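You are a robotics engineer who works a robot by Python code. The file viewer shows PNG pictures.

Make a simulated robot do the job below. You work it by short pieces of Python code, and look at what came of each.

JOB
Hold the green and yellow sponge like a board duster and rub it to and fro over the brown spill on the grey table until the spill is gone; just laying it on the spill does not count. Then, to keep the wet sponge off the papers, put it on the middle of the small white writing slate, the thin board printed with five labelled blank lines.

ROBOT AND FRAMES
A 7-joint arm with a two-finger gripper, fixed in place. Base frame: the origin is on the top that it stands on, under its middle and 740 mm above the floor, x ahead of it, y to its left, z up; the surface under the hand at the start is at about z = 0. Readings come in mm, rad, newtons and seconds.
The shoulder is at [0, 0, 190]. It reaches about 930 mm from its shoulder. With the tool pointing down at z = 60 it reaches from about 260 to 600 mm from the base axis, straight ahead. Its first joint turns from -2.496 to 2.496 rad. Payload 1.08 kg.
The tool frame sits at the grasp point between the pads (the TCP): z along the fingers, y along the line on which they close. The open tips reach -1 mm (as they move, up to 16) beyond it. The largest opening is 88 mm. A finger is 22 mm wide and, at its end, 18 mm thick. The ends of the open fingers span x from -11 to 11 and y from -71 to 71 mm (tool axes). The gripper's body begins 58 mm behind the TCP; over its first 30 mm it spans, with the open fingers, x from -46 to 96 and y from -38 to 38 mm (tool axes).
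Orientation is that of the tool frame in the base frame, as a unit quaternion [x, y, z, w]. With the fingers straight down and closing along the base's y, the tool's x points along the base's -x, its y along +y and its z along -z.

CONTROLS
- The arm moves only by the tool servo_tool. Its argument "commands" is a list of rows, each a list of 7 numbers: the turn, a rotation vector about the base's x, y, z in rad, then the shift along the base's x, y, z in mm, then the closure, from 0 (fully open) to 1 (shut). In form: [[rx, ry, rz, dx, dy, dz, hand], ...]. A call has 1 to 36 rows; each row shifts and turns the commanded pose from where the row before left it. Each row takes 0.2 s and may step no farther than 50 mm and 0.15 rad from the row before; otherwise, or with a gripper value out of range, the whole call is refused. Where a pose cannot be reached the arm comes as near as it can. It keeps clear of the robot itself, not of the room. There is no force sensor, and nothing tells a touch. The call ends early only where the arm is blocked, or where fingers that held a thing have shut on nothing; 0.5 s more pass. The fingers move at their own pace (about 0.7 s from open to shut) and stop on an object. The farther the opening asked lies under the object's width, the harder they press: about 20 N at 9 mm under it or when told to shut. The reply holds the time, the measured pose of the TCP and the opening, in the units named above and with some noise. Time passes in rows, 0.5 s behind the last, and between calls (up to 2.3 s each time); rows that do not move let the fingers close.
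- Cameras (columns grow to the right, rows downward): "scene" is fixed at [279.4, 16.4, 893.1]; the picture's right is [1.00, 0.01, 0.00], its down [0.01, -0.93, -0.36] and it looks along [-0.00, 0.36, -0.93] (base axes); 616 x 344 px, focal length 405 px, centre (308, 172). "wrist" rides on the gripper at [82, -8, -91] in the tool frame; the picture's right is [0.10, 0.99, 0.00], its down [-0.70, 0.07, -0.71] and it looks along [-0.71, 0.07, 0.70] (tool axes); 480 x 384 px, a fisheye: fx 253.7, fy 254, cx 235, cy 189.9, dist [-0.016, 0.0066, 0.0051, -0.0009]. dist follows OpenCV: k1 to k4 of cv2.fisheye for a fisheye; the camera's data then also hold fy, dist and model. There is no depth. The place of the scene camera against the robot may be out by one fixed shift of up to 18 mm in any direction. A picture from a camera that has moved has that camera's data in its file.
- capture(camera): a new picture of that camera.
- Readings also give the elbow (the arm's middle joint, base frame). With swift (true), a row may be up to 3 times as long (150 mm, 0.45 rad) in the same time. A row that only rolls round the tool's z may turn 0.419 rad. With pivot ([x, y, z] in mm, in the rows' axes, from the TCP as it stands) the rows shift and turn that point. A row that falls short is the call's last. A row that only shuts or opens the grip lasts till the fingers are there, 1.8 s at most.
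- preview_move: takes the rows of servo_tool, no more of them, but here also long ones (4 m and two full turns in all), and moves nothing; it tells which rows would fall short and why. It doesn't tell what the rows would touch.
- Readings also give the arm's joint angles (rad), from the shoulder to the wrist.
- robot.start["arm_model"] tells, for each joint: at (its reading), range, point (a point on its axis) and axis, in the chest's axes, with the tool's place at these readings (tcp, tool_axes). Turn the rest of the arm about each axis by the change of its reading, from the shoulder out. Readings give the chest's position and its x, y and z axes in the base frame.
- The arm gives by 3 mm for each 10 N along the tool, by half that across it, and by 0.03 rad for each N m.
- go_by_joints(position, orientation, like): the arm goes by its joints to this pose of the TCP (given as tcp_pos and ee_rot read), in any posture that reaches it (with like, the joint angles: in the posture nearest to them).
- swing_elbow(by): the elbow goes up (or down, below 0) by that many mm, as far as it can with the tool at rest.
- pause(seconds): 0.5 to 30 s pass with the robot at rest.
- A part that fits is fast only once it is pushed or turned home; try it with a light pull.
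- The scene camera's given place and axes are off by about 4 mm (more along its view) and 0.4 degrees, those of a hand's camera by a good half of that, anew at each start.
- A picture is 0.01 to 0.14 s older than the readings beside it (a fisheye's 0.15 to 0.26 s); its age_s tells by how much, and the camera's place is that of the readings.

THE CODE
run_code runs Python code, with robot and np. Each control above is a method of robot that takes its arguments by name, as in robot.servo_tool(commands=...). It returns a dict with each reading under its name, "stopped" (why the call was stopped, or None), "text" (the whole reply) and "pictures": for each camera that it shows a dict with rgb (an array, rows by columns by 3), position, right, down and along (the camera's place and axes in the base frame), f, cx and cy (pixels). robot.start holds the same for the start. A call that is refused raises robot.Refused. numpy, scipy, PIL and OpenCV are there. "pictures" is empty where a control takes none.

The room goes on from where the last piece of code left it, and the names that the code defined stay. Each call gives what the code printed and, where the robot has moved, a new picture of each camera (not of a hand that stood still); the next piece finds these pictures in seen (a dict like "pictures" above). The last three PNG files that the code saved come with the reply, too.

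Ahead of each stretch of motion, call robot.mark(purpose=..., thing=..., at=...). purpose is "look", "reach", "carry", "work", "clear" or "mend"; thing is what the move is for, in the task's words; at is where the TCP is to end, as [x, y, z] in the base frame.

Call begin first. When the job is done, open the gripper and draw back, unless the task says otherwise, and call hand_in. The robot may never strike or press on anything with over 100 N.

Request:
begin()

```text
The code runs in /workdir/runs/start0.
clock: 0.0
tcp_pos: [52.1, 368.5, 285.2]
ee_rot: [-0.001, 1.0, 0.0, 0.0]
gripper_width: 88.0
joint angles: [-1.569, 0.103, 0.164, 0.428, -0.346, 0.377, 1.618]
elbow: [60.7, 209.3, 599.5]
chest position: [-0.7, -1.0, 275.1]
chest axes: [[1.0, 0.0004, 0.0], [-0.0004, 1.0, 0.0], [0.0, 0.0, 1.0]]
at 0 s; pictures: scene, wrist
```

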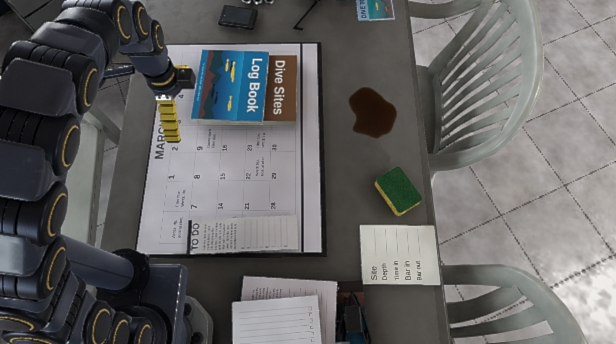

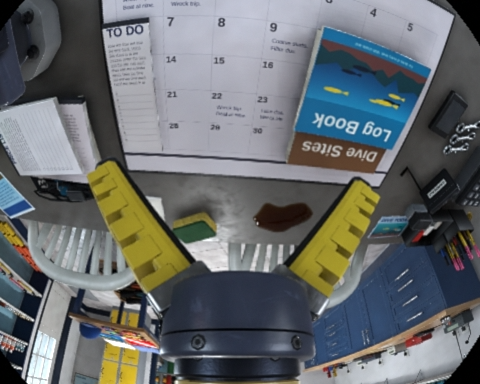

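```python
from PIL import Image
import cv2
s=robot.start
print(s.keys())
for k,v in s.items():
    if k!='pictures': print(k,v)
for n,p in s['pictures'].items():
    print(n,{k:v for k,v in p.items() if k!='rgb'})
sc=s['pictures']['scene']; wr=s['pictures']['wrist']
Image.fromarray(sc['rgb']).resize((1848,1032),Image.LANCZOS).save('a.png')
Image.fromarray(sc['rgb'][70:300,320:470]).resize((900,1380),Image.BICUBIC).save('b.png')
Image.fromarray(wr['rgb']).resize((1440,1152),Image.LANCZOS).save('c.png')
```

```text
dict_keys(['stopped', 'text', 'clock', 'tcp_pos', 'ee_rot', 'gripper_width', 'joint angles', 'elbow', 'chest position', 'chest axes', 'pictures', 'arm_model'])
stopped None
text clock: 0.0
tcp_pos: [52.1, 368.5, 285.2]
ee_rot: [-0.001, 1.0, 0.0, 0.0]
gripper_width: 88.0
joint angles: [-1.569, 0.103, 0.164, 0.428, -0.346, 0.377, 1.618]
elbow: [60.7, 209.3, 599.5]
chest position: [-0.7, -1.0, 275.1]
chest axes: [[1.0, 0.0004, 0.0], [-0.0004, 1.0, 0.0], [0.0, 0.0, 1.0]]
clock 0.0
tcp_pos [52.1, 368.5, 285.2]
ee_rot [-0.001, 1.0, 0.0, 0.0]
gripper_width 88.0
joint angles [-1.569, 0.103, 0.164, 0.428, -0.346, 0.377, 1.618]
elbow [60.7, 209.3, 599.5]
chest position [-0.7, -1.0, 275.1]
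chest axes [[1.0, 0.0004, 0.0], [-0.0004, 1.0, 0.0], [0.0, 0.0, 1.0]]
arm_model {'at': [-1.56975, 0.10315, 0.16336, 0.42743, -0.34488, 0.37664, 1.61827], 'range': [[-2.46091, 2.46091], [-0.41888, 0.64577], [-0.62832, 0.62832], [-0.29671, 0.64577], [-2.86234, 2.86234], [-0.68068, 0.68068], [-3.00197, 3.00197]], 'point': [[0.0, 0.0, -85.0], [0.0, 17.3, 110.7], [9.2, 51.2, 216.7], [60.6, 210.9, 324.6], [58.2, 261.5, 300.7], [53.0, 368.9, 184.8], [53.0, 368.9, 124.8]], 'axis': [[0.0, 0.0, -1.0], [-3.0, 0.0032, 0.0], [0.002, 1.9049, -0.6093], [-3.7881, 0.395, 1.2223], [-0.0434, 0.9034, -0.4266], [-2.9965, -0.1443, -0.0005], [0.0001, 0.0002, -1.0]], 'slides': [False, False, False, False, False, False, False], 'tcp': [53.0, 368.9, 9.9], 'tool_axes': [[-1.0, -0.0007, -0.0001], [-0.0007, 1.0, 0.0002], [0.0001, 0.0002, -1.0]]}
scene {'position': array([279.4,  16.4, 893.1]), 'right': array([0.9999, 0.0116, 0.    ]), 'down': array([ 0.0108, -0.9332, -0.3592]), 'along': array([-0.0042,  0.3592, -0.9333]), 'f': 405.0, 'cx': 308.0, 'cy': 172.0, 'age_s': 0.057}
wrist {'position': array([-29.4, 361.6, 376.4]), 'right': array([-0.1042,  0.9946,  0.0012]), 'down': array([0.7014, 0.0726, 0.7091]), 'along': array([ 0.7051,  0.0747, -0.7052]), 'f': 253.7, 'cx': 235.0, 'cy': 189.9, 'fy': 254.0, 'dist': array([-0.016 ,  0.0066,  0.0051, -0.0009]), 'model': 'fisheye', 'age_s': 0.208}
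at 0 s; pictures: a.png, b.png, c.png
```

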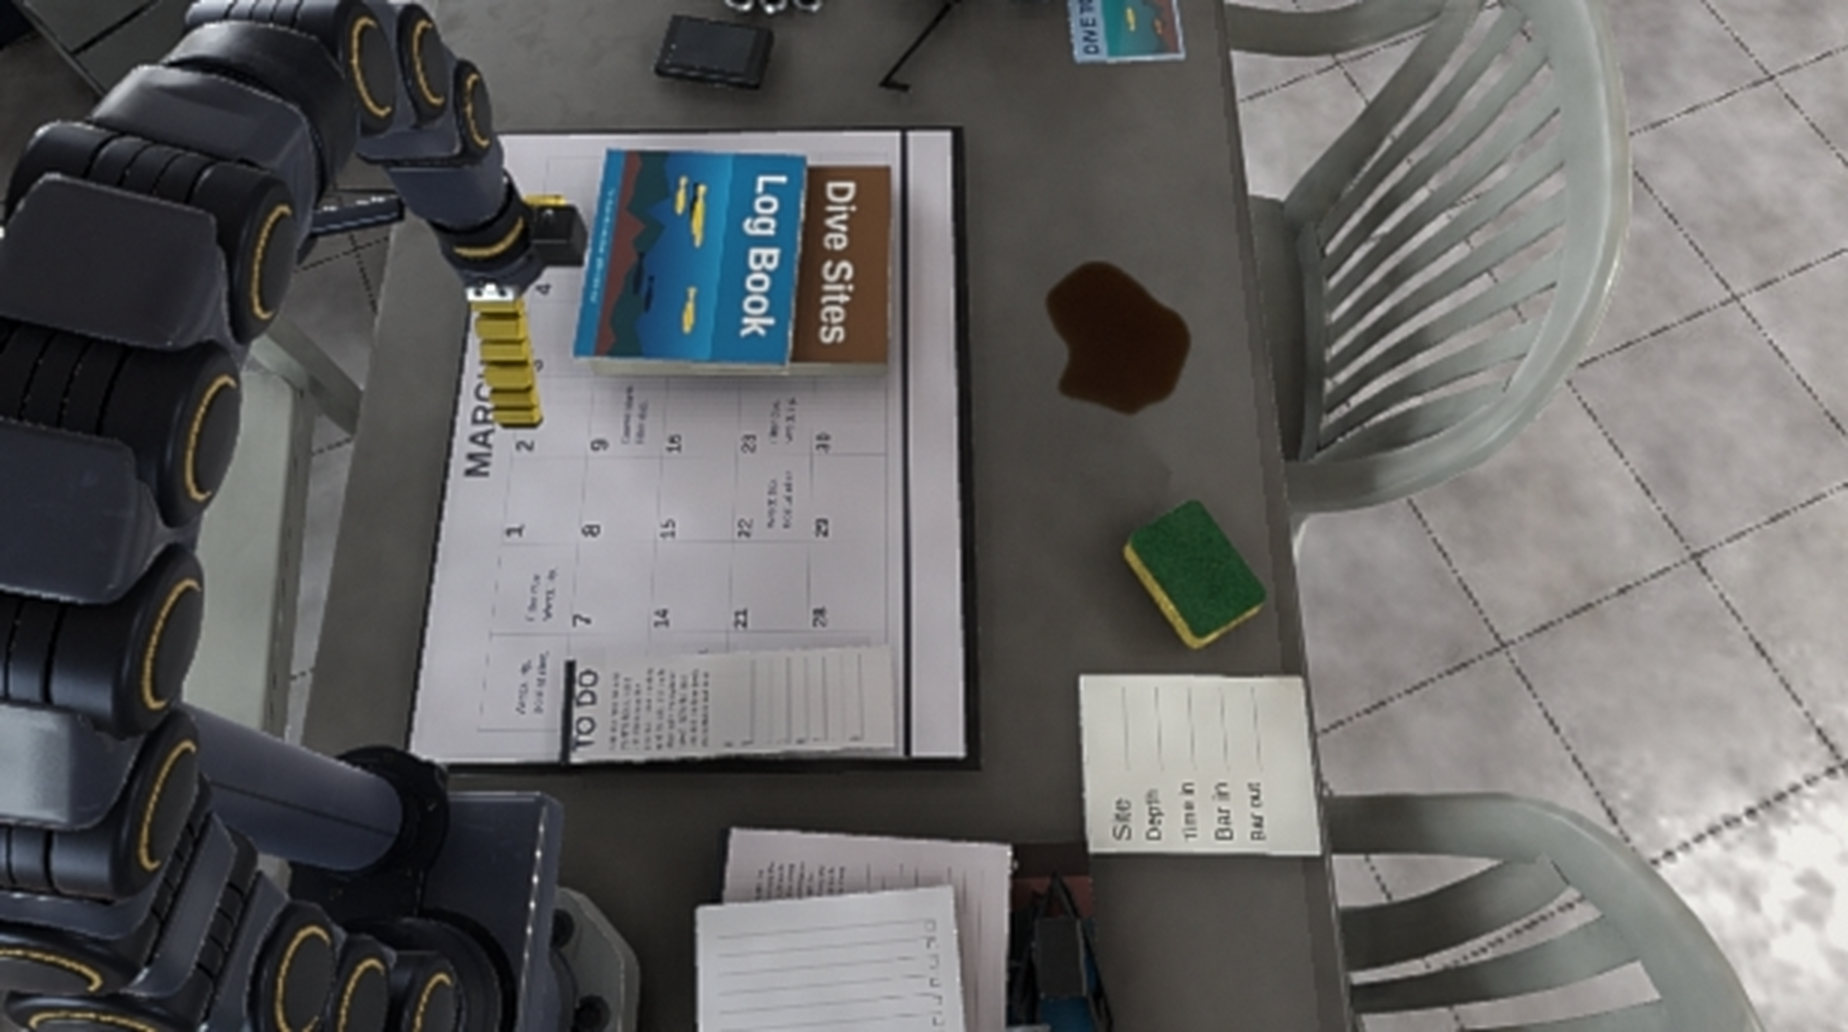

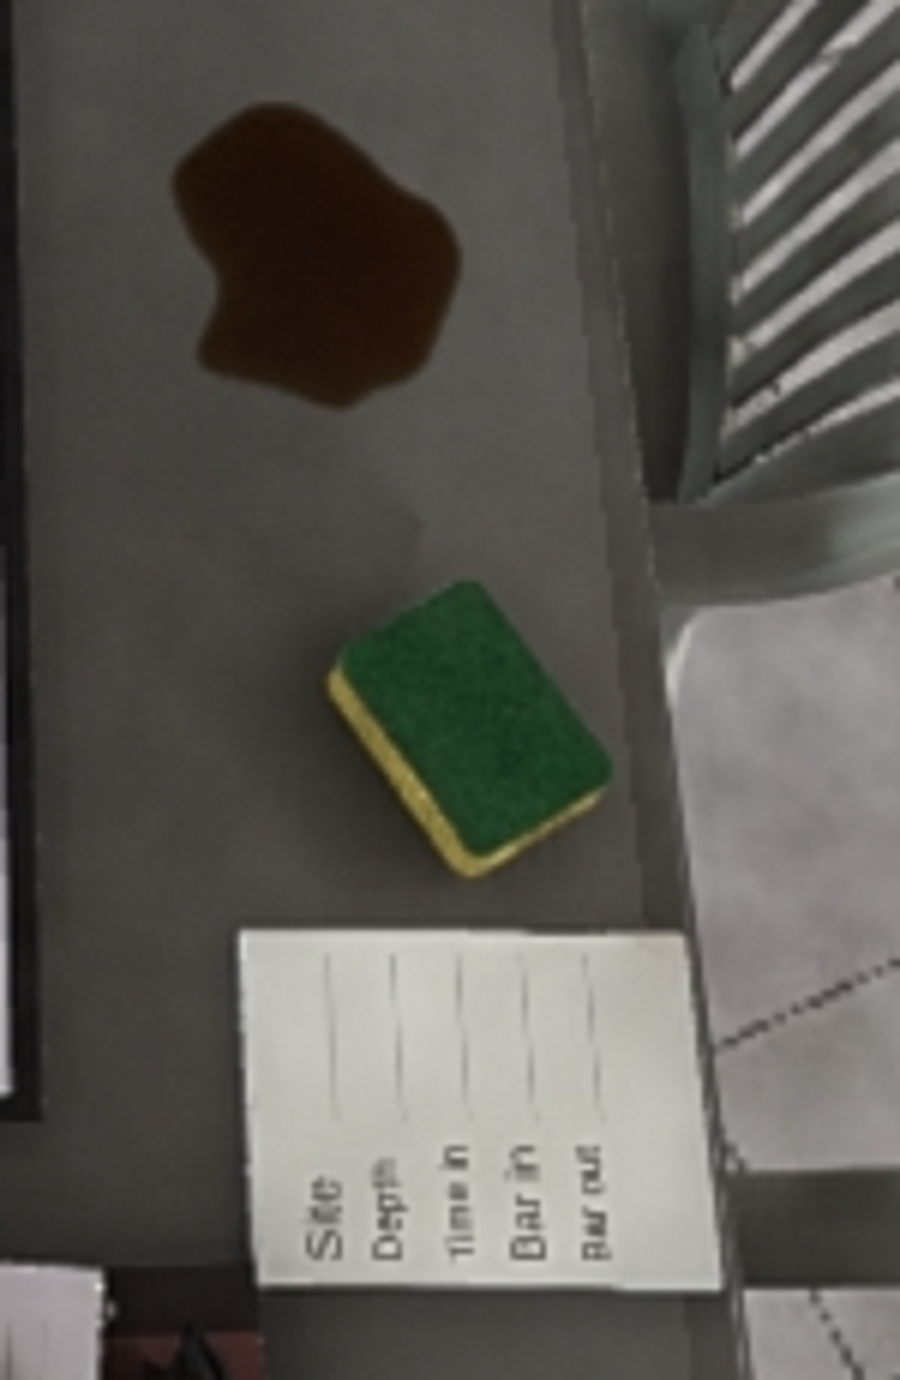

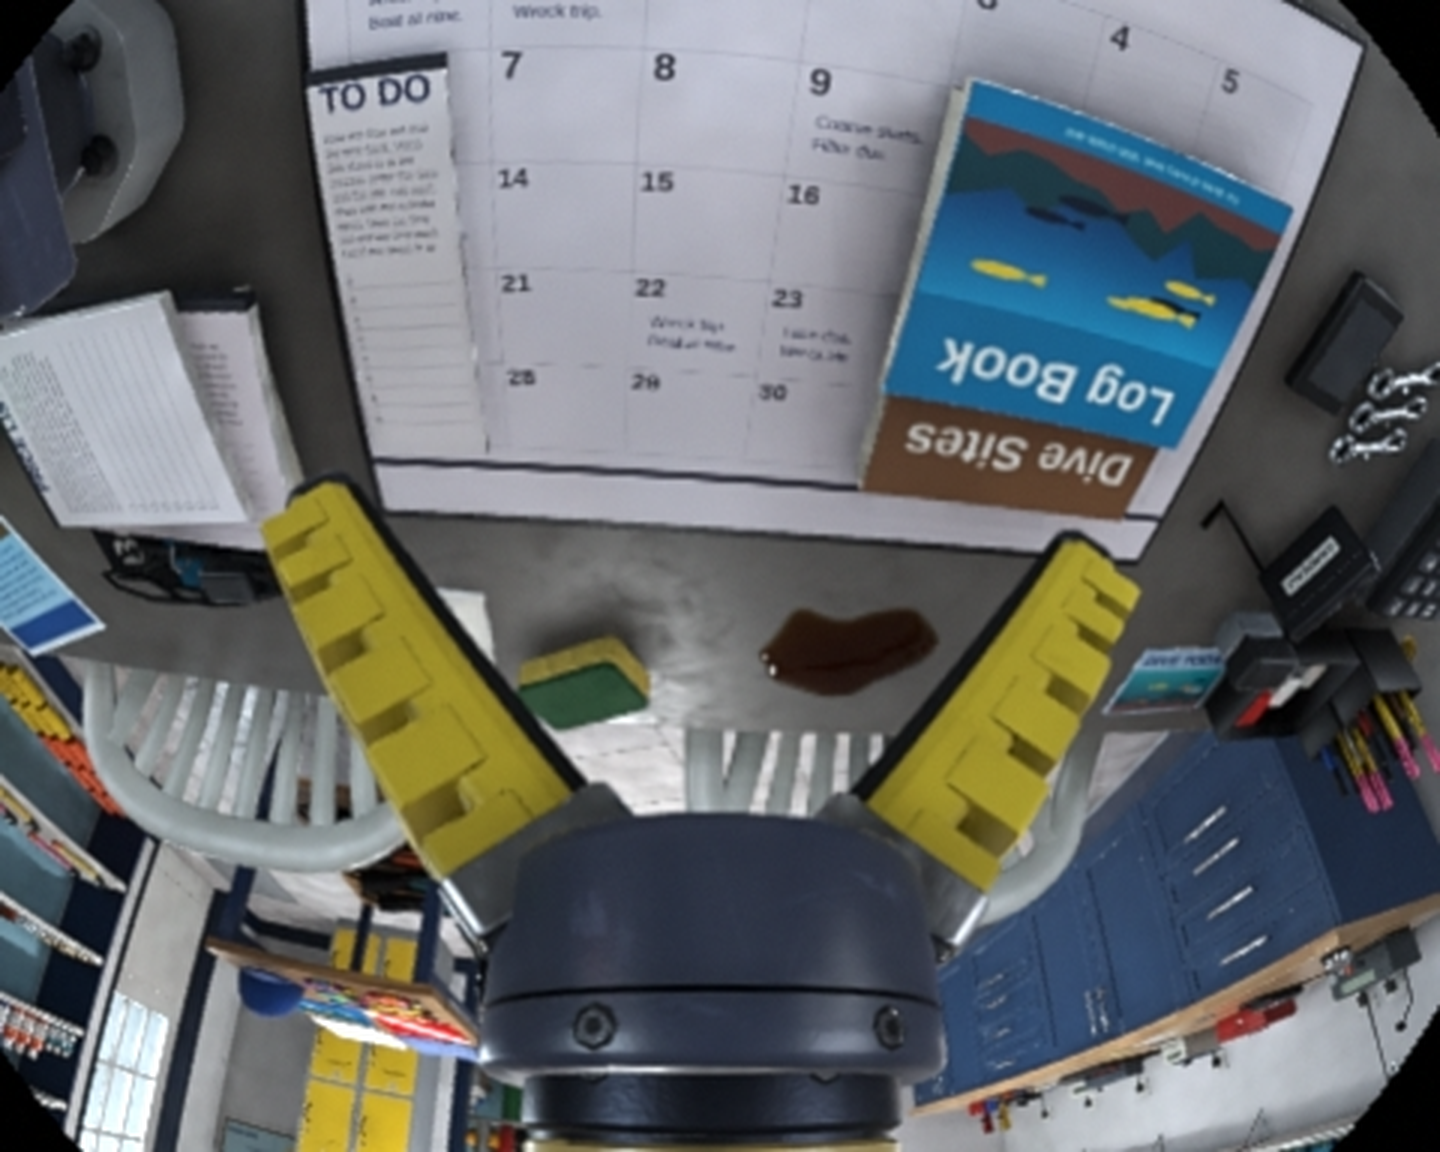

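```python
from scipy.spatial.transform import Rotation as Rot
np.set_printoptions(precision=2,suppress=True)
def ray(p,u,v):
    if p.get('model')=='fisheye':
        K=np.array([[p['f'],0,p['cx']],[0,p['fy'],p['cy']],[0,0,1.]])
        x,y=cv2.fisheye.undistortPoints(np.array([[[u,v]]],float),K,np.array(p['dist'],float))[0,0]
    else:
        x,y=(u-p['cx'])/p['f'],(v-p['cy'])/p['f']
    d=x*np.array(p['right'])+y*np.array(p['down'])+np.array(p['along'])
    return np.array(p['position'],float),d/np.linalg.norm(d)
def onz(p,u,v,z=0):
    o,d=ray(p,u,v); return o+d*(z-o[2])/d[2]
def proj(p,P):
    P=np.atleast_2d(np.array(P,float))-p['position']
    c=np.stack([P@p['right'],P@p['down'],P@p['along']],1)
    if p.get('model')=='fisheye':
        r=np.hypot(c[:,0],c[:,1]);th=np.arctan2(r,c[:,2]);k=p['dist']
        td=th*(1+k[0]*th**2+k[1]*th**4+k[2]*th**6+k[3]*th**8)
        return np.stack([p['cx']+p['f']*td*c[:,0]/r,p['cy']+p['fy']*td*c[:,1]/r],1)
    return np.stack([p['cx']+p['f']*c[:,0]/c[:,2],p['cy']+p['f']*c[:,1]/c[:,2]],1)
def tri(*rs):
    A=np.zeros((3,3));b=np.zeros(3)
    for o,d in rs:
        M=np.eye(3)-np.outer(d,d);A+=M;b+=M@o
    X=np.linalg.solve(A,b)
    return X,[float(np.linalg.norm(np.cross(X-o,d))) for o,d in rs]
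A=lambda u,v:(u/3-.5,v/3-.5)
B=lambda u,v:(320+u/6-.5,70+v/6-.5)
print('sponge top')
for uv in [(333,655),(474,570),(620,776),(473,864)]:
    print(onz(sc,*B(*uv),30))
print('sponge bot',onz(sc,*B(470,884),0),onz(sc,*B(322,682),0))
print('slate')
for uv in [(239,930),(685,934),(722,1289),(257,1285)]:
    print(onz(sc,*B(*uv),3))
print('spill')
for uv in [(172,180),(270,100),(420,197),(461,265),(425,370),(340,408),(197,360),(216,280)]:
    print(onz(sc,*B(*uv),0))
print('cal')
for uv in [(962,127),(980,769),(410,762)]:
    print(onz(sc,*A(*uv),0))
print('edge',onz(sc,*A(1224,20),0),onz(sc,*A(1300,600),0),onz(sc,*A(1345,1000),0))
pairs={'22':((772,528),(651,288)),'21':((741,618),(516,283)),'28':((820,617),(522,377)),'29':((821,528),(646,383)),'30':((823,440),(773,392)),'8':((591,530),(664,67)),'9':((599,444),(820,82)),'7':((582,621),(511,66)),
'calcorner':((962,127),(1143,566)),'book':((806,155),(1177,450)),'book2':((608,149),(1294,205)),'book3':((574,356),(970,79)),'brown':((891,167),(1120,519)),
'spill':((1059,388),(800,609)),'slate':((1080,675),(485,592))}
for k,(a,b) in pairs.items():
    print(k,tri(ray(sc,*A(*a)),ray(wr,*A(*b))),onz(sc,*A(*a)),onz(wr,*A(*b)))
Image.fromarray(wr['rgb'][180:260,140:330]).resize((1520,640),Image.BICUBIC).save('c.png')
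```

```text
sponge top
[427.71 334.14  30.  ]
[483.41 369.48  30.  ]
[531.92 287.53  30.  ]
[475.07 253.2   30.  ]
sponge bot [480.21 253.63   0.  ] [428.05 333.92   0.  ]
slate
[391.98 234.14   3.  ]
[558.54 234.55   3.  ]
[558.84 106.14   3.  ]
[394.01 105.6    3.  ]
spill
[375.01 558.43   0.  ]
[417.98 598.41   0.  ]
[479.39 551.39   0.  ]
[494.51 519.03   0.  ]
[476.5  470.02   0.  ]
[440.84 452.36   0.  ]
[383.23 473.52   0.  ]
[392.16 510.77  -0.  ]
cal
[303.82 736.55   0.  ]
[317.41 164.02   0.  ]
[-99.18 164.26   0.  ]
edge [548.65 861.73   0.  ] [563.58 295.62   0.  ] [566.04  10.27  -0.  ]
22 (array([150.  , 353.06, -19.09]), [4.486214827654024, 4.486214827654151]) [155.  349.9   0. ] [138.55 350.07   0.  ]
21 (array([137.1 , 276.63,   3.42]), [1.6620830195253409, 1.6620830195253717]) [135.52 276.3    0.  ] [139.79 277.08   0.  ]
28 (array([196.93, 278.27,   2.91]), [1.5669464885301325, 1.566946488530034]) [195.78 277.79   0.  ] [199.78 278.82   0.  ]
29 (array([194.66, 349.95,   5.03]), [1.5815744232533604, 1.5815744232532989]) [193.46 350.35   0.  ] [198.72 351.12   0.  ]
30 (array([192.64, 423.01,   7.4 ]), [0.18063982047926894, 0.18063982047918845]) [191.85 426.21   0.  ] [197.19 424.41   0.  ]
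8 (array([ 16.35, 345.91,   6.05]), [2.1178589769226632, 2.1178589769225393]) [ 13.12 346.58   0.  ] [ 18.6 347.2   0. ]
9 (array([ 14.98, 417.84,   9.24]), [1.6184314581631027, 1.6184314581631731]) [ 11.39 420.58   0.  ] [ 17.07 420.64   0.  ]
7 (array([ 17.79, 273.38,   3.47]), [2.9643052157555174, 2.964305215755583]) [ 14.44 272.52   0.  ] [ 20.51 274.49   0.  ]
calcorner (array([303.36, 738.38,   1.61]), [2.4739530788647888, 2.4739530788649433]) [303.82 736.55   0.  ] [305.69 743.45   0.  ]
book (array([170.23, 673.18,  41.7 ]), [0.6629021232740601, 0.6629021232737998]) [165.06 704.48   0.  ] [195.25 712.99   0.  ]
book2 (array([  1.23, 677.97,  40.29]), [0.2520068309323684, 0.2520068309323945]) [-11.78 708.9    0.  ] [  4.84 716.26   0.  ]
book3 (array([ -3.61, 477.44,  42.98]), [0.34304079099485574, 0.3430407909947735]) [-18.02 500.38   0.  ] [ -0.11 492.75   0.  ]
brown (array([242.08, 672.79,  26.02]), [0.005645630299002096, 0.005645630299168801]) [240.96 692.49   0.  ] [262.24 695.88   0.  ]
spill (array([383.97, 476.56,  -3.81]), [0.6838342953284762, 0.6838342953285054]) [383.69 475.36   0.  ] [379.36 474.73   0.  ]
slate (array([393.92, 237.12,  -7.72]), [0.3881719839225519, 0.3881719839225171]) [392.74 234.88   0.  ] [385.7  239.91   0.  ]
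at 0 s; pictures: c.png
```

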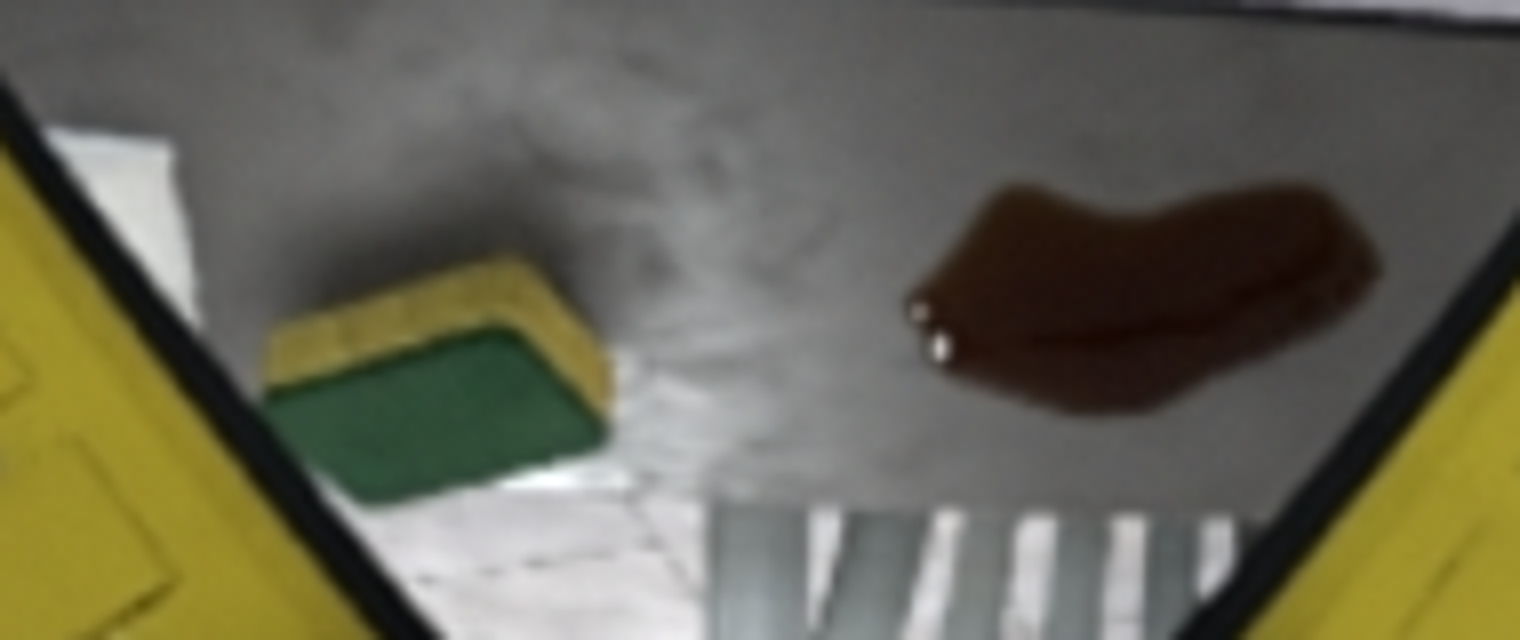

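```python
p0=np.array(s['tcp_pos'])
def prev(rows):
    try:
        r=robot.preview_move(commands=[list(map(float,x)) for x in rows]); print(r['text']); return r
    except robot.Refused as e: print('REF',e)
yaw=np.radians(-58.5)
r=prev([[0,0,yaw,*(np.array([480,311,120])-p0),0],[0,0,0,0,0,-100,0],[0,0,0,0,0,40,0],[0,0,0,-50,214,0,0],[0,0,0,0,0,-40,0],[0,0,0,0,60,0,0],[0,0,0,50,0,0,0]])
print({k:v for k,v in r.items() if k!='text'})
```

```text
would fall short: row 4, 5, 6, 7 (row 4: the arm can't take that pose from this posture; short by 142.0 mm and 0.0 rad; no clear posture reaches the last pose from here)
{'stopped': None, 'would fall short': "row 4, 5, 6, 7 (row 4: the arm can't take that pose from this posture; short by 142.0 mm and 0.0 rad; no clear posture reaches the last pose from here)", 'pictures': {}}
at 0 s; pictures: scene, wrist
```

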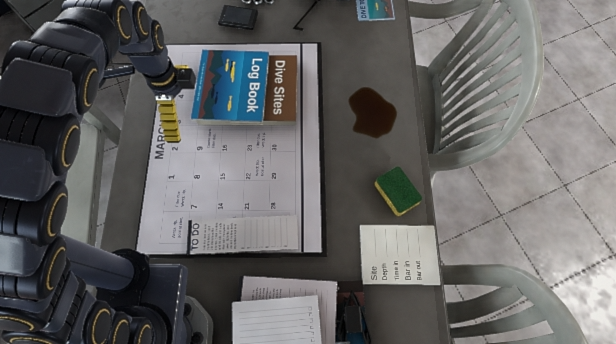

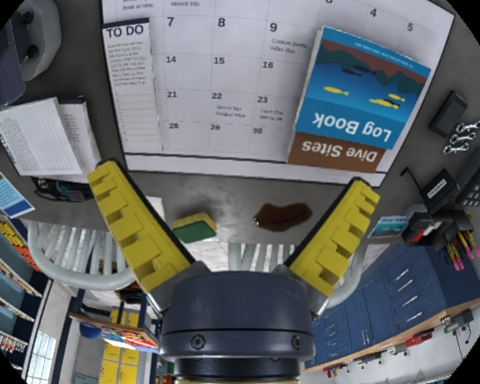

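```python
R0=Rot.from_quat(s['ee_rot']).as_matrix()
def tool_pt(p,st,u,v,x=11):
    R=Rot.from_quat(st['ee_rot']).as_matrix();t=np.array(st['tcp_pos'])
    o,d=ray(p,u,v);o=R.T@(o-t);d=R.T@d
    return o+d*(x-o[0])/d[0]
for uv in [(350,480),(470,630),(585,785),(1058,538),(960,665),(855,790),(262,520),(1140,590),(440,875),(990,890)]:
    print(uv,tool_pt(wr,s,*A(*uv),11),tool_pt(wr,s,*A(*uv),-11))
def Rtool(az,tilt):
    # fingers lean toward azimuth az (deg); tool x (camera side) is on top
    a,t=np.radians(az),np.radians(tilt)
    h=np.array([np.cos(a),np.sin(a),0]);up=np.array([0,0,1.])
    z=h*np.sin(t)-up*np.cos(t);x=h*np.cos(t)+up*np.sin(t)
    return np.stack([x,np.cross(z,x),z],1)
def rows_between(poses,start,hand=0):
    P,R=start;out=[]
    for P2,R2 in poses:
        out.append([*Rot.from_matrix(R2@R.T).as_rotvec(),*(np.array(P2)-P),hand]);P,R=np.array(P2,float),R2
    return out
for tilt in [20,25,30,35,40,45]:
  for az in [90,70]:
    Rg=Rtool(121,tilt);Rw=Rtool(az,tilt)
    poses=[([480,311,20]-100*Rg[:,2],Rg),([480,311,20],Rg),([480,311,60],Rg),([410,470,60],Rw),([410,470,18],Rw),([430,525,18],Rw),([445,550,18],Rw),([460,570,18],Rw),([475,590,18],Rw)]
    print(tilt,az,end=' ');prev(rows_between(poses,(p0,R0)))
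```

```text
(350, 480) [ 11.   -53.75  -6.66] [-11.   -68.42  19.71]
(470, 630) [ 11.   -28.19 -33.6 ] [-11.   -34.88 -15.64]
(585, 785) [ 11.   -12.13 -53.23] [-11.   -13.81 -41.39]
(1058, 538) [11.   57.66 -7.41] [-11.    77.75  18.74]
(960, 665) [ 11.    33.08 -34.28] [-11.    45.51 -16.53]
(855, 790) [ 11.    16.69 -52.4 ] [-11.   24.  -40.3]
(262, 520) [ 11.   -65.01 -16.69] [-11.   -83.2    6.55]
(1140, 590) [ 11.    69.87 -17.94] [-11.    93.78   4.92]
(440, 875) [ 11.   -25.58 -65.05] [-11.   -31.46 -56.89]
(990, 890) [ 11.    30.47 -64.86] [-11.    42.08 -56.65]
20 90 would fall short: row 6, 7, 8, 9 (row 6: joint 2 at its end (1 is at the shoulder); short by 30.0 mm and 0.0 rad; no clear posture reaches the last pose from here)
20 70 would fall short: row 6, 7, 8, 9 (row 6: joint 2 at its end (1 is at the shoulder); short by 17.0 mm and 0.0 rad; no clear posture reaches the last pose from here)
25 90 would fall short: row 6, 7, 8, 9 (row 6: joint 2 at its end (1 is at the shoulder); short by 19.0 mm and 0.0 rad; no clear posture reaches the last pose from here)
25 70 would fall short: row 7, 8, 9 (row 7: joint 2 at its end (1 is at the shoulder); short by 30.0 mm and 0.0 rad; no clear posture reaches the last pose from here)
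30 90 would fall short: row 6, 7, 8, 9 (row 6: joint 2 at its end (1 is at the shoulder); short by 9.0 mm and 0.0 rad; no clear posture reaches the last pose from here)
30 70 would fall short: row 7, 8, 9 (row 7: joint 2 at its end (1 is at the shoulder); short by 15.0 mm and 0.0 rad; no clear posture reaches the last pose from here)
35 90 would fall short: row 7, 8, 9 (row 7: joint 2 at its end (1 is at the shoulder); short by 28.0 mm and 0.0 rad; no clear posture reaches the last pose from here)
35 70 would fall short: row 8, 9 (row 8: joint 2 at its end (1 is at the shoulder); short by 29.0 mm and 0.0 rad; no clear posture reaches the last pose from here)
40 90 would fall short: row 7, 8, 9 (row 7: joint 2 at its end (1 is at the shoulder); short by 20.0 mm and 0.0 rad; no clear posture reaches the last pose from here)
40 70 would fall short: row 8, 9 (row 8: joint 2 at its end (1 is at the shoulder); short by 18.0 mm and 0.0 rad; no clear posture reaches the last pose from here)
45 90 would fall short: row 1, 7, 8, 9 (row 1: the arm can't take that pose from this posture; short by 9.0 mm and 0.017 rad; no clear posture reaches the last pose from here)
45 70 would fall short: row 1, 8, 9 (row 1: the arm can't take that pose from this posture; short by 9.0 mm and 0.017 rad; no clear posture reaches the last pose from here)
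at 0 s; pictures: scene, wrist
```

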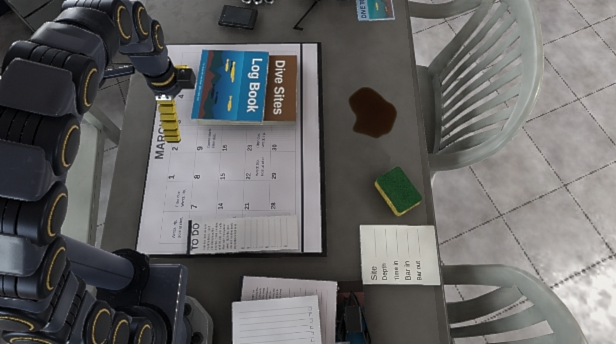

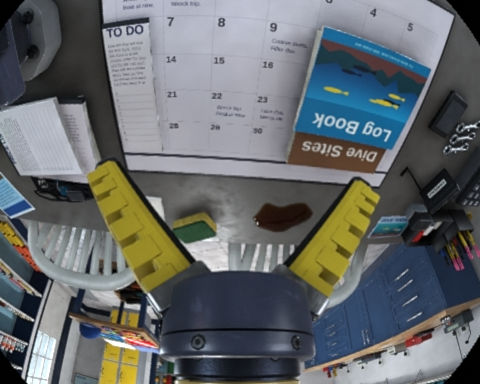

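```python
def short(poses,start=None):
    r=robot.preview_move(commands=[list(map(float,x)) for x in rows_between(poses,start or (p0,R0))])
    return r.get('would fall short'),r['text']
import re
pol=lambda r,a,z:np.array([r*np.cos(np.radians(a)),r*np.sin(np.radians(a)),z])
rs=list(range(660,790,10))
for tilt in [25,30,35,40,45,50]:
  for az in [70,62,55,50]:
    Rg=Rtool(121,tilt);Rw=Rtool(az,tilt)
    poses=[([480,311,20]-70*Rg[:,2],Rg),([480,311,20],Rg),([480,311,60],Rg),(pol(630,51,60),Rw),(pol(630,51,20),Rw)]+[(pol(r,51,20),Rw) for r in rs]
    a,t=short(poses)
    m=re.search(r'row ([\d, ]+) \(',t)
    ids=[int(x) for x in m.group(1).split(',')] if m else []
    f=[i for i in ids if i>5]
    print(tilt,az,'first fail r',rs[f[0]-6] if f else None,t[17:170])
```

```text
25 70 first fail r 690  row 9, 10, 11, 12, 13, 14, 15, 16, 17, 18 (row 9: joint 2 at its end (1 is at the shoulder); short by 11.0 mm and 0.0 rad; no clear posture reaches the 
25 62 first fail r 690  row 9, 10, 11, 12, 13, 14, 15, 16, 17, 18 (row 9: joint 2 at its end (1 is at the shoulder); short by 8.0 mm and 0.0 rad; no clear posture reaches the l
25 55 first fail r 690  row 9, 10, 11, 12, 13, 14, 15, 16, 17, 18 (row 9: joint 7 at its end (1 is at the shoulder); short by 7.0 mm and 0.0 rad; no clear posture reaches the l
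25 50 first fail r 680  row 8, 9, 10, 11, 12, 13, 14, 15, 16, 17, 18 (row 8: joint 7 at its end (1 is at the shoulder); short by 9.0 mm and 0.0 rad; no clear posture reaches th
30 70 first fail r 700  row 10, 11, 12, 13, 14, 15, 16, 17, 18 (row 10: joint 2 at its end (1 is at the shoulder); short by 8.0 mm and 0.0 rad; no clear posture reaches the las
30 62 first fail r 700  row 10, 11, 12, 13, 14, 15, 16, 17, 18 (row 10: joint 2 at its end (1 is at the shoulder); short by 4.0 mm and 0.0 rad; no clear posture reaches the las
30 55 first fail r 710  row 11, 12, 13, 14, 15, 16, 17, 18 (row 11: joint 2, 7 at its end (1 is at the shoulder); short by 12.0 mm and 0.0 rad; no clear posture reaches the las
30 50 first fail r 700  row 10, 11, 12, 13, 14, 15, 16, 17, 18 (row 10: joint 2, 7 at its end (1 is at the shoulder); short by 12.0 mm and 0.0 rad; no clear posture reaches the
35 70 first fail r 710  row 11, 12, 13, 14, 15, 16, 17, 18 (row 11: joint 2 at its end (1 is at the shoulder); short by 6.0 mm and 0.0 rad; no clear posture reaches the last po
35 62 first fail r 720  row 12, 13, 14, 15, 16, 17, 18 (row 12: joint 2 at its end (1 is at the shoulder); short by 10.0 mm and 0.0 rad; no clear posture reaches the last pose 
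35 55 first fail r 720  row 12, 13, 14, 15, 16, 17, 18 (row 12: joint 2, 7 at its end (1 is at the shoulder); short by 9.0 mm and 0.0 rad; no clear posture reaches the last pos
35 50 first fail r 710  row 11, 12, 13, 14, 15, 16, 17, 18 (row 11: joint 2, 7 at its end (1 is at the shoulder); short by 9.0 mm and 0.0 rad; no clear posture reaches the last
40 70 first fail r 720  row 12, 13, 14, 15, 16, 17, 18 (row 12: joint 2 at its end (1 is at the shoulder); short by 5.0 mm and 0.0 rad; no clear posture reaches the last pose f
40 62 first fail r 730  row 13, 14, 15, 16, 17, 18 (row 13: joint 2 at its end (1 is at the shoulder); short by 10.0 mm and 0.0 rad; no clear posture reaches the last pose from
40 55 first fail r 730  row 13, 14, 15, 16, 17, 18 (row 13: joint 2, 7 at its end (1 is at the shoulder); short by 7.0 mm and 0.0 rad; no clear posture reaches the last pose fr
40 50 first fail r 720  row 12, 13, 14, 15, 16, 17, 18 (row 12: joint 2, 7 at its end (1 is at the shoulder); short by 5.0 mm and 0.0 rad; no clear posture reaches the last pos
45 70 first fail r 730  row 1, 13, 14, 15, 16, 17, 18 (row 1: joint 2 at its end (1 is at the shoulder); short by 5.0 mm and 0.017 rad; no clear posture reaches the last pose f
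45 62 first fail r 740  row 1, 14, 15, 16, 17, 18 (row 1: joint 2 at its end (1 is at the shoulder); short by 5.0 mm and 0.017 rad; no clear posture reaches the last pose from 
45 55 first fail r 740  row 1, 14, 15, 16, 17, 18 (row 1: joint 2 at its end (1 is at the shoulder); short by 5.0 mm and 0.017 rad; no clear posture reaches the last pose from 
45 50 first fail r 740  row 1, 14, 15, 16, 17, 18 (row 1: joint 2 at its end (1 is at the shoulder); short by 5.0 mm and 0.017 rad; no clear posture reaches the last pose from 
50 70 first fail r 740  row 1, 2, 14, 15, 16, 17, 18 (row 1: joint 2 at its end (1 is at the shoulder); short by 15.0 mm and 0.035 rad; no clear posture reaches the last pose f
50 62 first fail r 750  row 1, 2, 15, 16, 17, 18 (row 1: joint 2 at its end (1 is at the shoulder); short by 15.0 mm and 0.035 rad; no clear posture reaches the last pose from 
50 55 first fail r 740  row 1, 2, 14, 15, 16, 17, 18 (row 1: joint 2 at its end (1 is at the shoulder); short by 15.0 mm and 0.035 rad; no clear posture reaches the last pose f
50 50 first fail r 740  row 1, 2, 14, 15, 16, 17, 18 (row 1: joint 2 at its end (1 is at the shoulder); short by 15.0 mm and 0.035 rad; no clear posture reaches the last pose f
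at 0 s; pictures: scene, wrist
```

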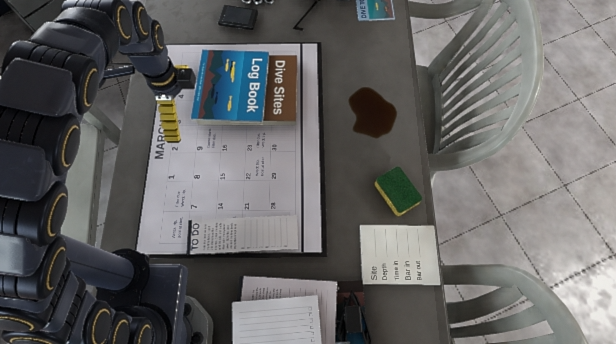

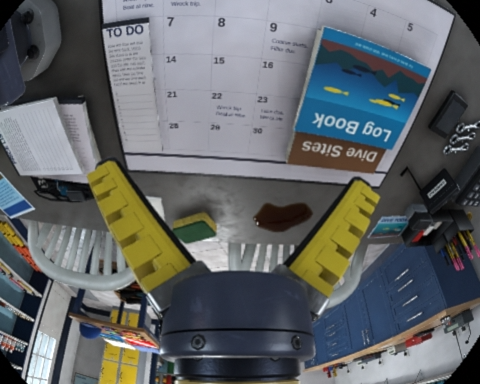

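```python
from scipy.spatial.transform import Slerp
cmd=[p0.copy(),R0.copy()]
def ease(n):
    t=np.arange(1,n+1)/n
    return 0.5-0.5*np.cos(np.pi*t)
def seg(P,R,P2,R2,n,via=None):
    sl=Slerp([0,1],Rot.from_matrix([R,R2]));out=[]
    pts=[np.array(P,float)]+[np.array(v,float) for v in (via or [])]+[np.array(P2,float)]
    for u in ease(n):
        q=list(pts)
        while len(q)>1: q=[a*(1-u)+b*u for a,b in zip(q[:-1],q[1:])]
        out.append((q[0],sl(min(u,1)).as_matrix()))
    return out
def pose(r): return np.array(r['tcp_pos'],float),Rot.from_quat(r['ee_rot']).as_matrix()
def run(poses,hand,check=True):
    rows=[list(map(float,x)) for x in rows_between(poses,cmd,hand)]
    a=np.array(rows);print('max step',np.linalg.norm(a[:,3:6],axis=1).max(),np.linalg.norm(a[:,:3],axis=1).max())
    if check:
        t=robot.preview_move(commands=rows)['text'];print(t)
        if 'row ' in t and 'short by' in t: raise RuntimeError('short')
    r=robot.servo_tool(commands=rows);cmd[:]=[np.array(poses[-1][0],float),poses[-1][1]]
    print(r['text']);P,R=pose(r);print('err',P-cmd[0],np.degrees(Rot.from_matrix(R@cmd[1].T).as_rotvec()))
    return r
TILT=35
Rg=Rtool(121,TILT)
pre=np.array([490,295,95.])
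print(short([(pre,Rg),([480,311,25],Rg)])[1])
robot.mark(purpose='reach',thing='green and yellow sponge',at=pre.tolist())
r1=run(seg(*cmd,pre,Rg,17,via=[[400,320,240]]),0)
w1=r1['pictures']['wrist'];s1=r1['pictures']['scene']
Image.fromarray(w1['rgb']).resize((1440,1152),Image.LANCZOS).save('c.png')
```

```text
every row is in reach
max step 48.068246491324366 0.10931958134929515
every row is in reach
clock: 3.9
tcp_pos: [491.5, 295.7, 94.9]
ee_rot: [0.47, 0.831, 0.146, -0.261]
gripper_width: 88.0
joint angles: [-0.644, 0.545, 0.239, 0.012, 0.592, 0.565, 1.197]
elbow: [380.9, 138.5, 323.4]
joints allow a turn about the tool's z of: [1.745, -4.363]
chest position: [-0.7, -1.0, 275.1]
chest axes: [[1.0, 0.0, 0.0], [0.0, 1.0, 0.0], [0.0, 0.0, 1.0]]
err [ 1.5  0.7 -0.1] [-0.26  0.02  0.06]
Traceback (most recent call last):
  File "code6", line 31, in <module>
    w1=r1['pictures']['wrist'];s1=r1['pictures']['scene']
       ~~~~~~~~~~~~~~^^^^^^^^^
KeyError: 'wrist'
at 4 s; pictures: scene, wrist
```

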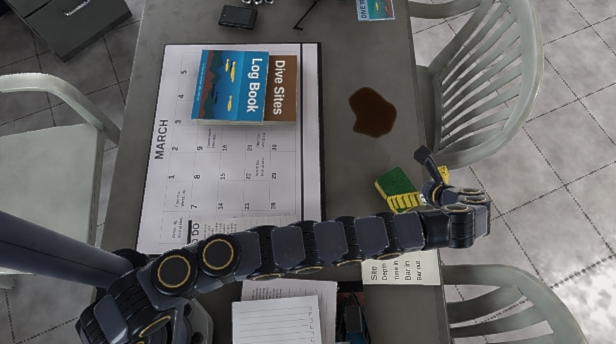

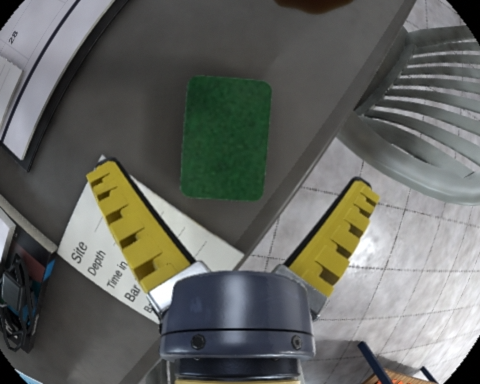

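```python
w1=seen['wrist'];s1=seen['scene']
print({k:v for k,v in w1.items() if k!='rgb'})
Image.fromarray(w1['rgb']).resize((1440,1152),Image.LANCZOS).save('c.png')
def green_contour(p,box,up=4,thr=None):
    x0,y0,x1,y1=box
    im=cv2.resize(p['rgb'][y0:y1,x0:x1].astype(np.float32),None,fx=up,fy=up,interpolation=cv2.INTER_CUBIC)
    g=cv2.GaussianBlur(im[...,1]-im[...,0],(0,0),2)
    t=thr or 0.5*np.median(g[g>15])
    cs,_=cv2.findContours((g>t).astype(np.uint8),cv2.RETR_EXTERNAL,cv2.CHAIN_APPROX_NONE)
    c=max(cs,key=cv2.contourArea)[:,0].astype(float)
    return (c+.5)/up-.5+[x0,y0]
cw=green_contour(w1,(165,60,290,215));cs_=green_contour(sc,(365,155,432,225));cw0=green_contour(wr,(165,205,225,250))
for z in [24,28,32,36,40]:
    for n,p,c in [('w1',w1,cw),('sc',sc,cs_),('w0',wr,cw0)]:
        pts=np.array([onz(p,u,v,z)[:2] for u,v in c],np.float32)
        rr=cv2.minAreaRect(pts);print(z,n,np.array(rr[0]),np.array(rr[1]),round(rr[2],1))
print('slate',onz(w1,102,155,3),onz(w1,243,253,3),onz(w1,57,252,3))
```

```text
{'position': array([476.1, 303.3, 217.4]), 'right': array([0.81, 0.59, 0.06]), 'down': array([ 0.57, -0.8 ,  0.18]), 'along': array([ 0.15, -0.12, -0.98]), 'f': 253.7, 'cx': 235.0, 'cy': 189.9, 'fy': 254.0, 'dist': array([-0.02,  0.01,  0.01, -0.  ]), 'model': 'fisheye', 'age_s': 0.185}
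24 w1 [476.42 308.61] [65.52 95.66] 31.6
24 sc [481.35 313.62] [64.29 95.18] 32.2
24 w0 [481.2  312.85] [68.13 97.39] 31.4
28 w1 [476.41 308.5 ] [64.16 93.68] 31.6
28 sc [480.42 312.25] [63.99 94.74] 32.2
28 w0 [475.4 313.4] [67.35 96.28] 31.4
32 w1 [476.41 308.39] [62.81 91.7 ] 31.6
32 sc [479.49 310.88] [63.7 94.3] 32.2
32 w0 [469.61 313.96] [66.58 95.18] 31.4
36 w1 [476.4  308.29] [61.45 89.73] 31.6
36 sc [478.56 309.51] [63.4  93.86] 32.2
36 w0 [463.81 314.51] [65.81 94.07] 31.4
40 w1 [476.39 308.18] [60.1  87.75] 31.6
40 sc [477.63 308.15] [63.11 93.42] 32.2
40 w0 [458.02 315.06] [65.03 92.97] 31.4
slate [392.21 233.99   3.  ] [550.32 234.17   3.  ] [392.27 110.88   3.  ]
at 4 s; pictures: c.png
```

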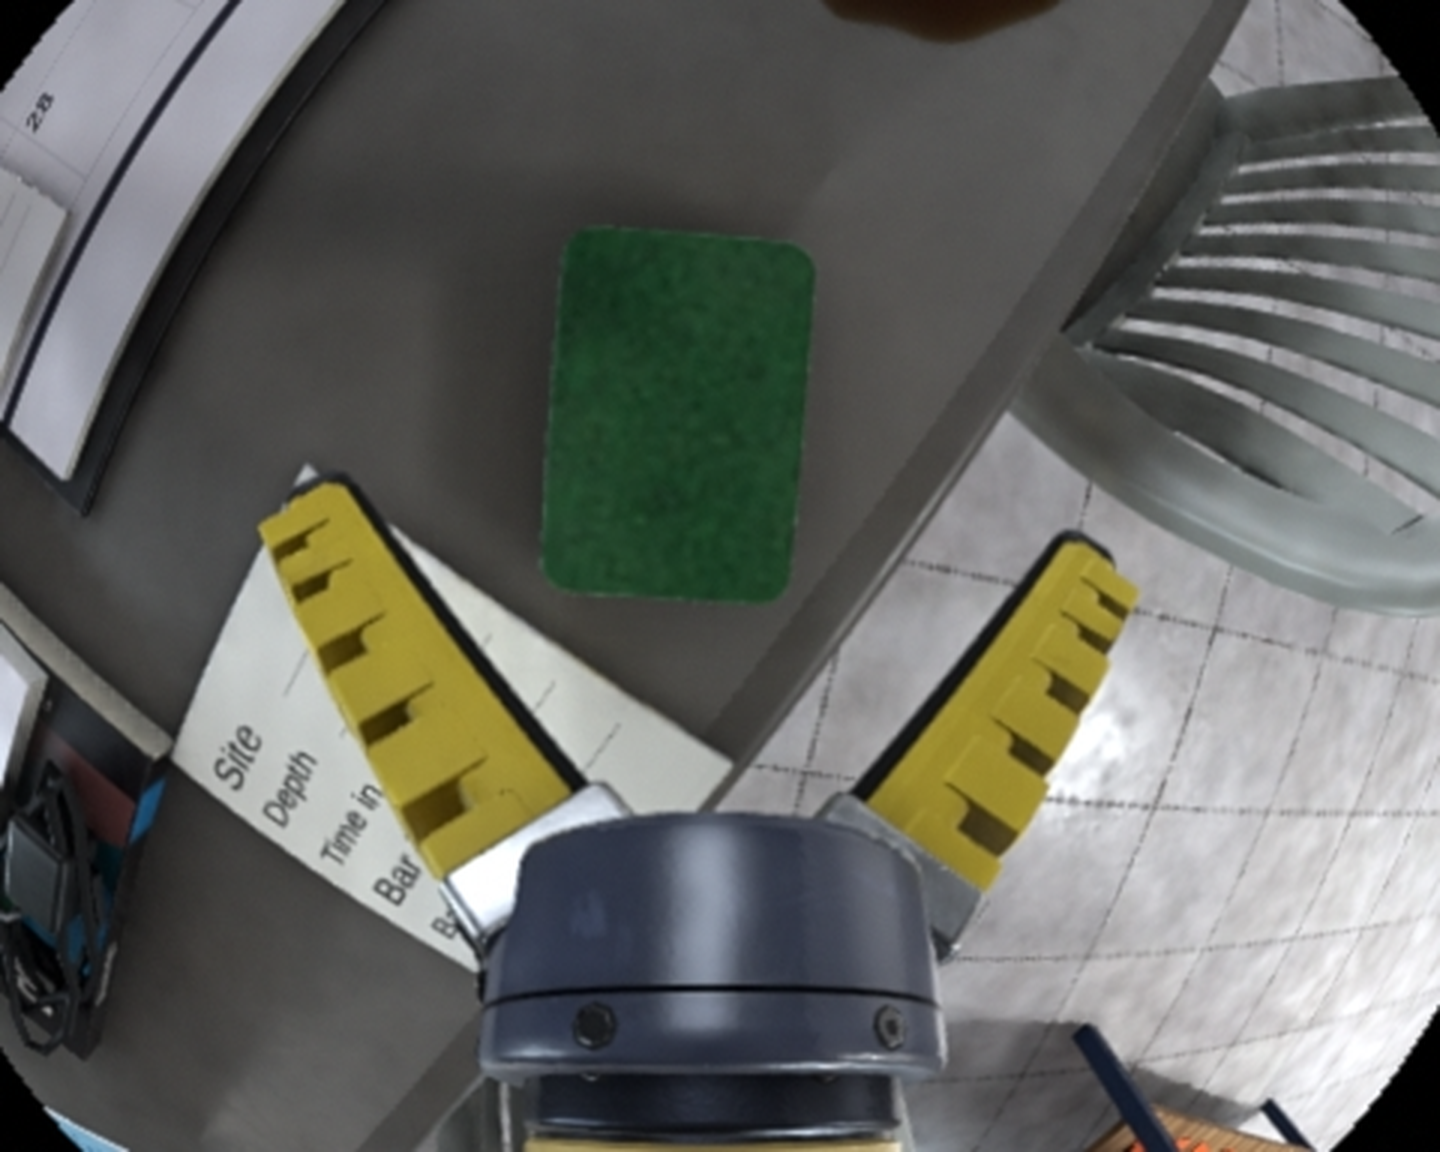

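```python
def crop(p,x0,y0,x1,y1,k,gam=0.7):
    im=(255*(p['rgb'][y0:y1,x0:x1]/255.)**gam).astype(np.uint8)
    return cv2.resize(im,None,fx=k,fy=k,interpolation=cv2.INTER_CUBIC)
Image.fromarray(crop(w1,0,0,260,280,5)).save('a.png')
Image.fromarray(crop(sc,260,150,450,300,8)).save('b.png')
Image.fromarray(crop(wr,110,110,240,250,9)).save('c.png')
```

```text
at 4 s; pictures: a.png, b.png, c.png
```

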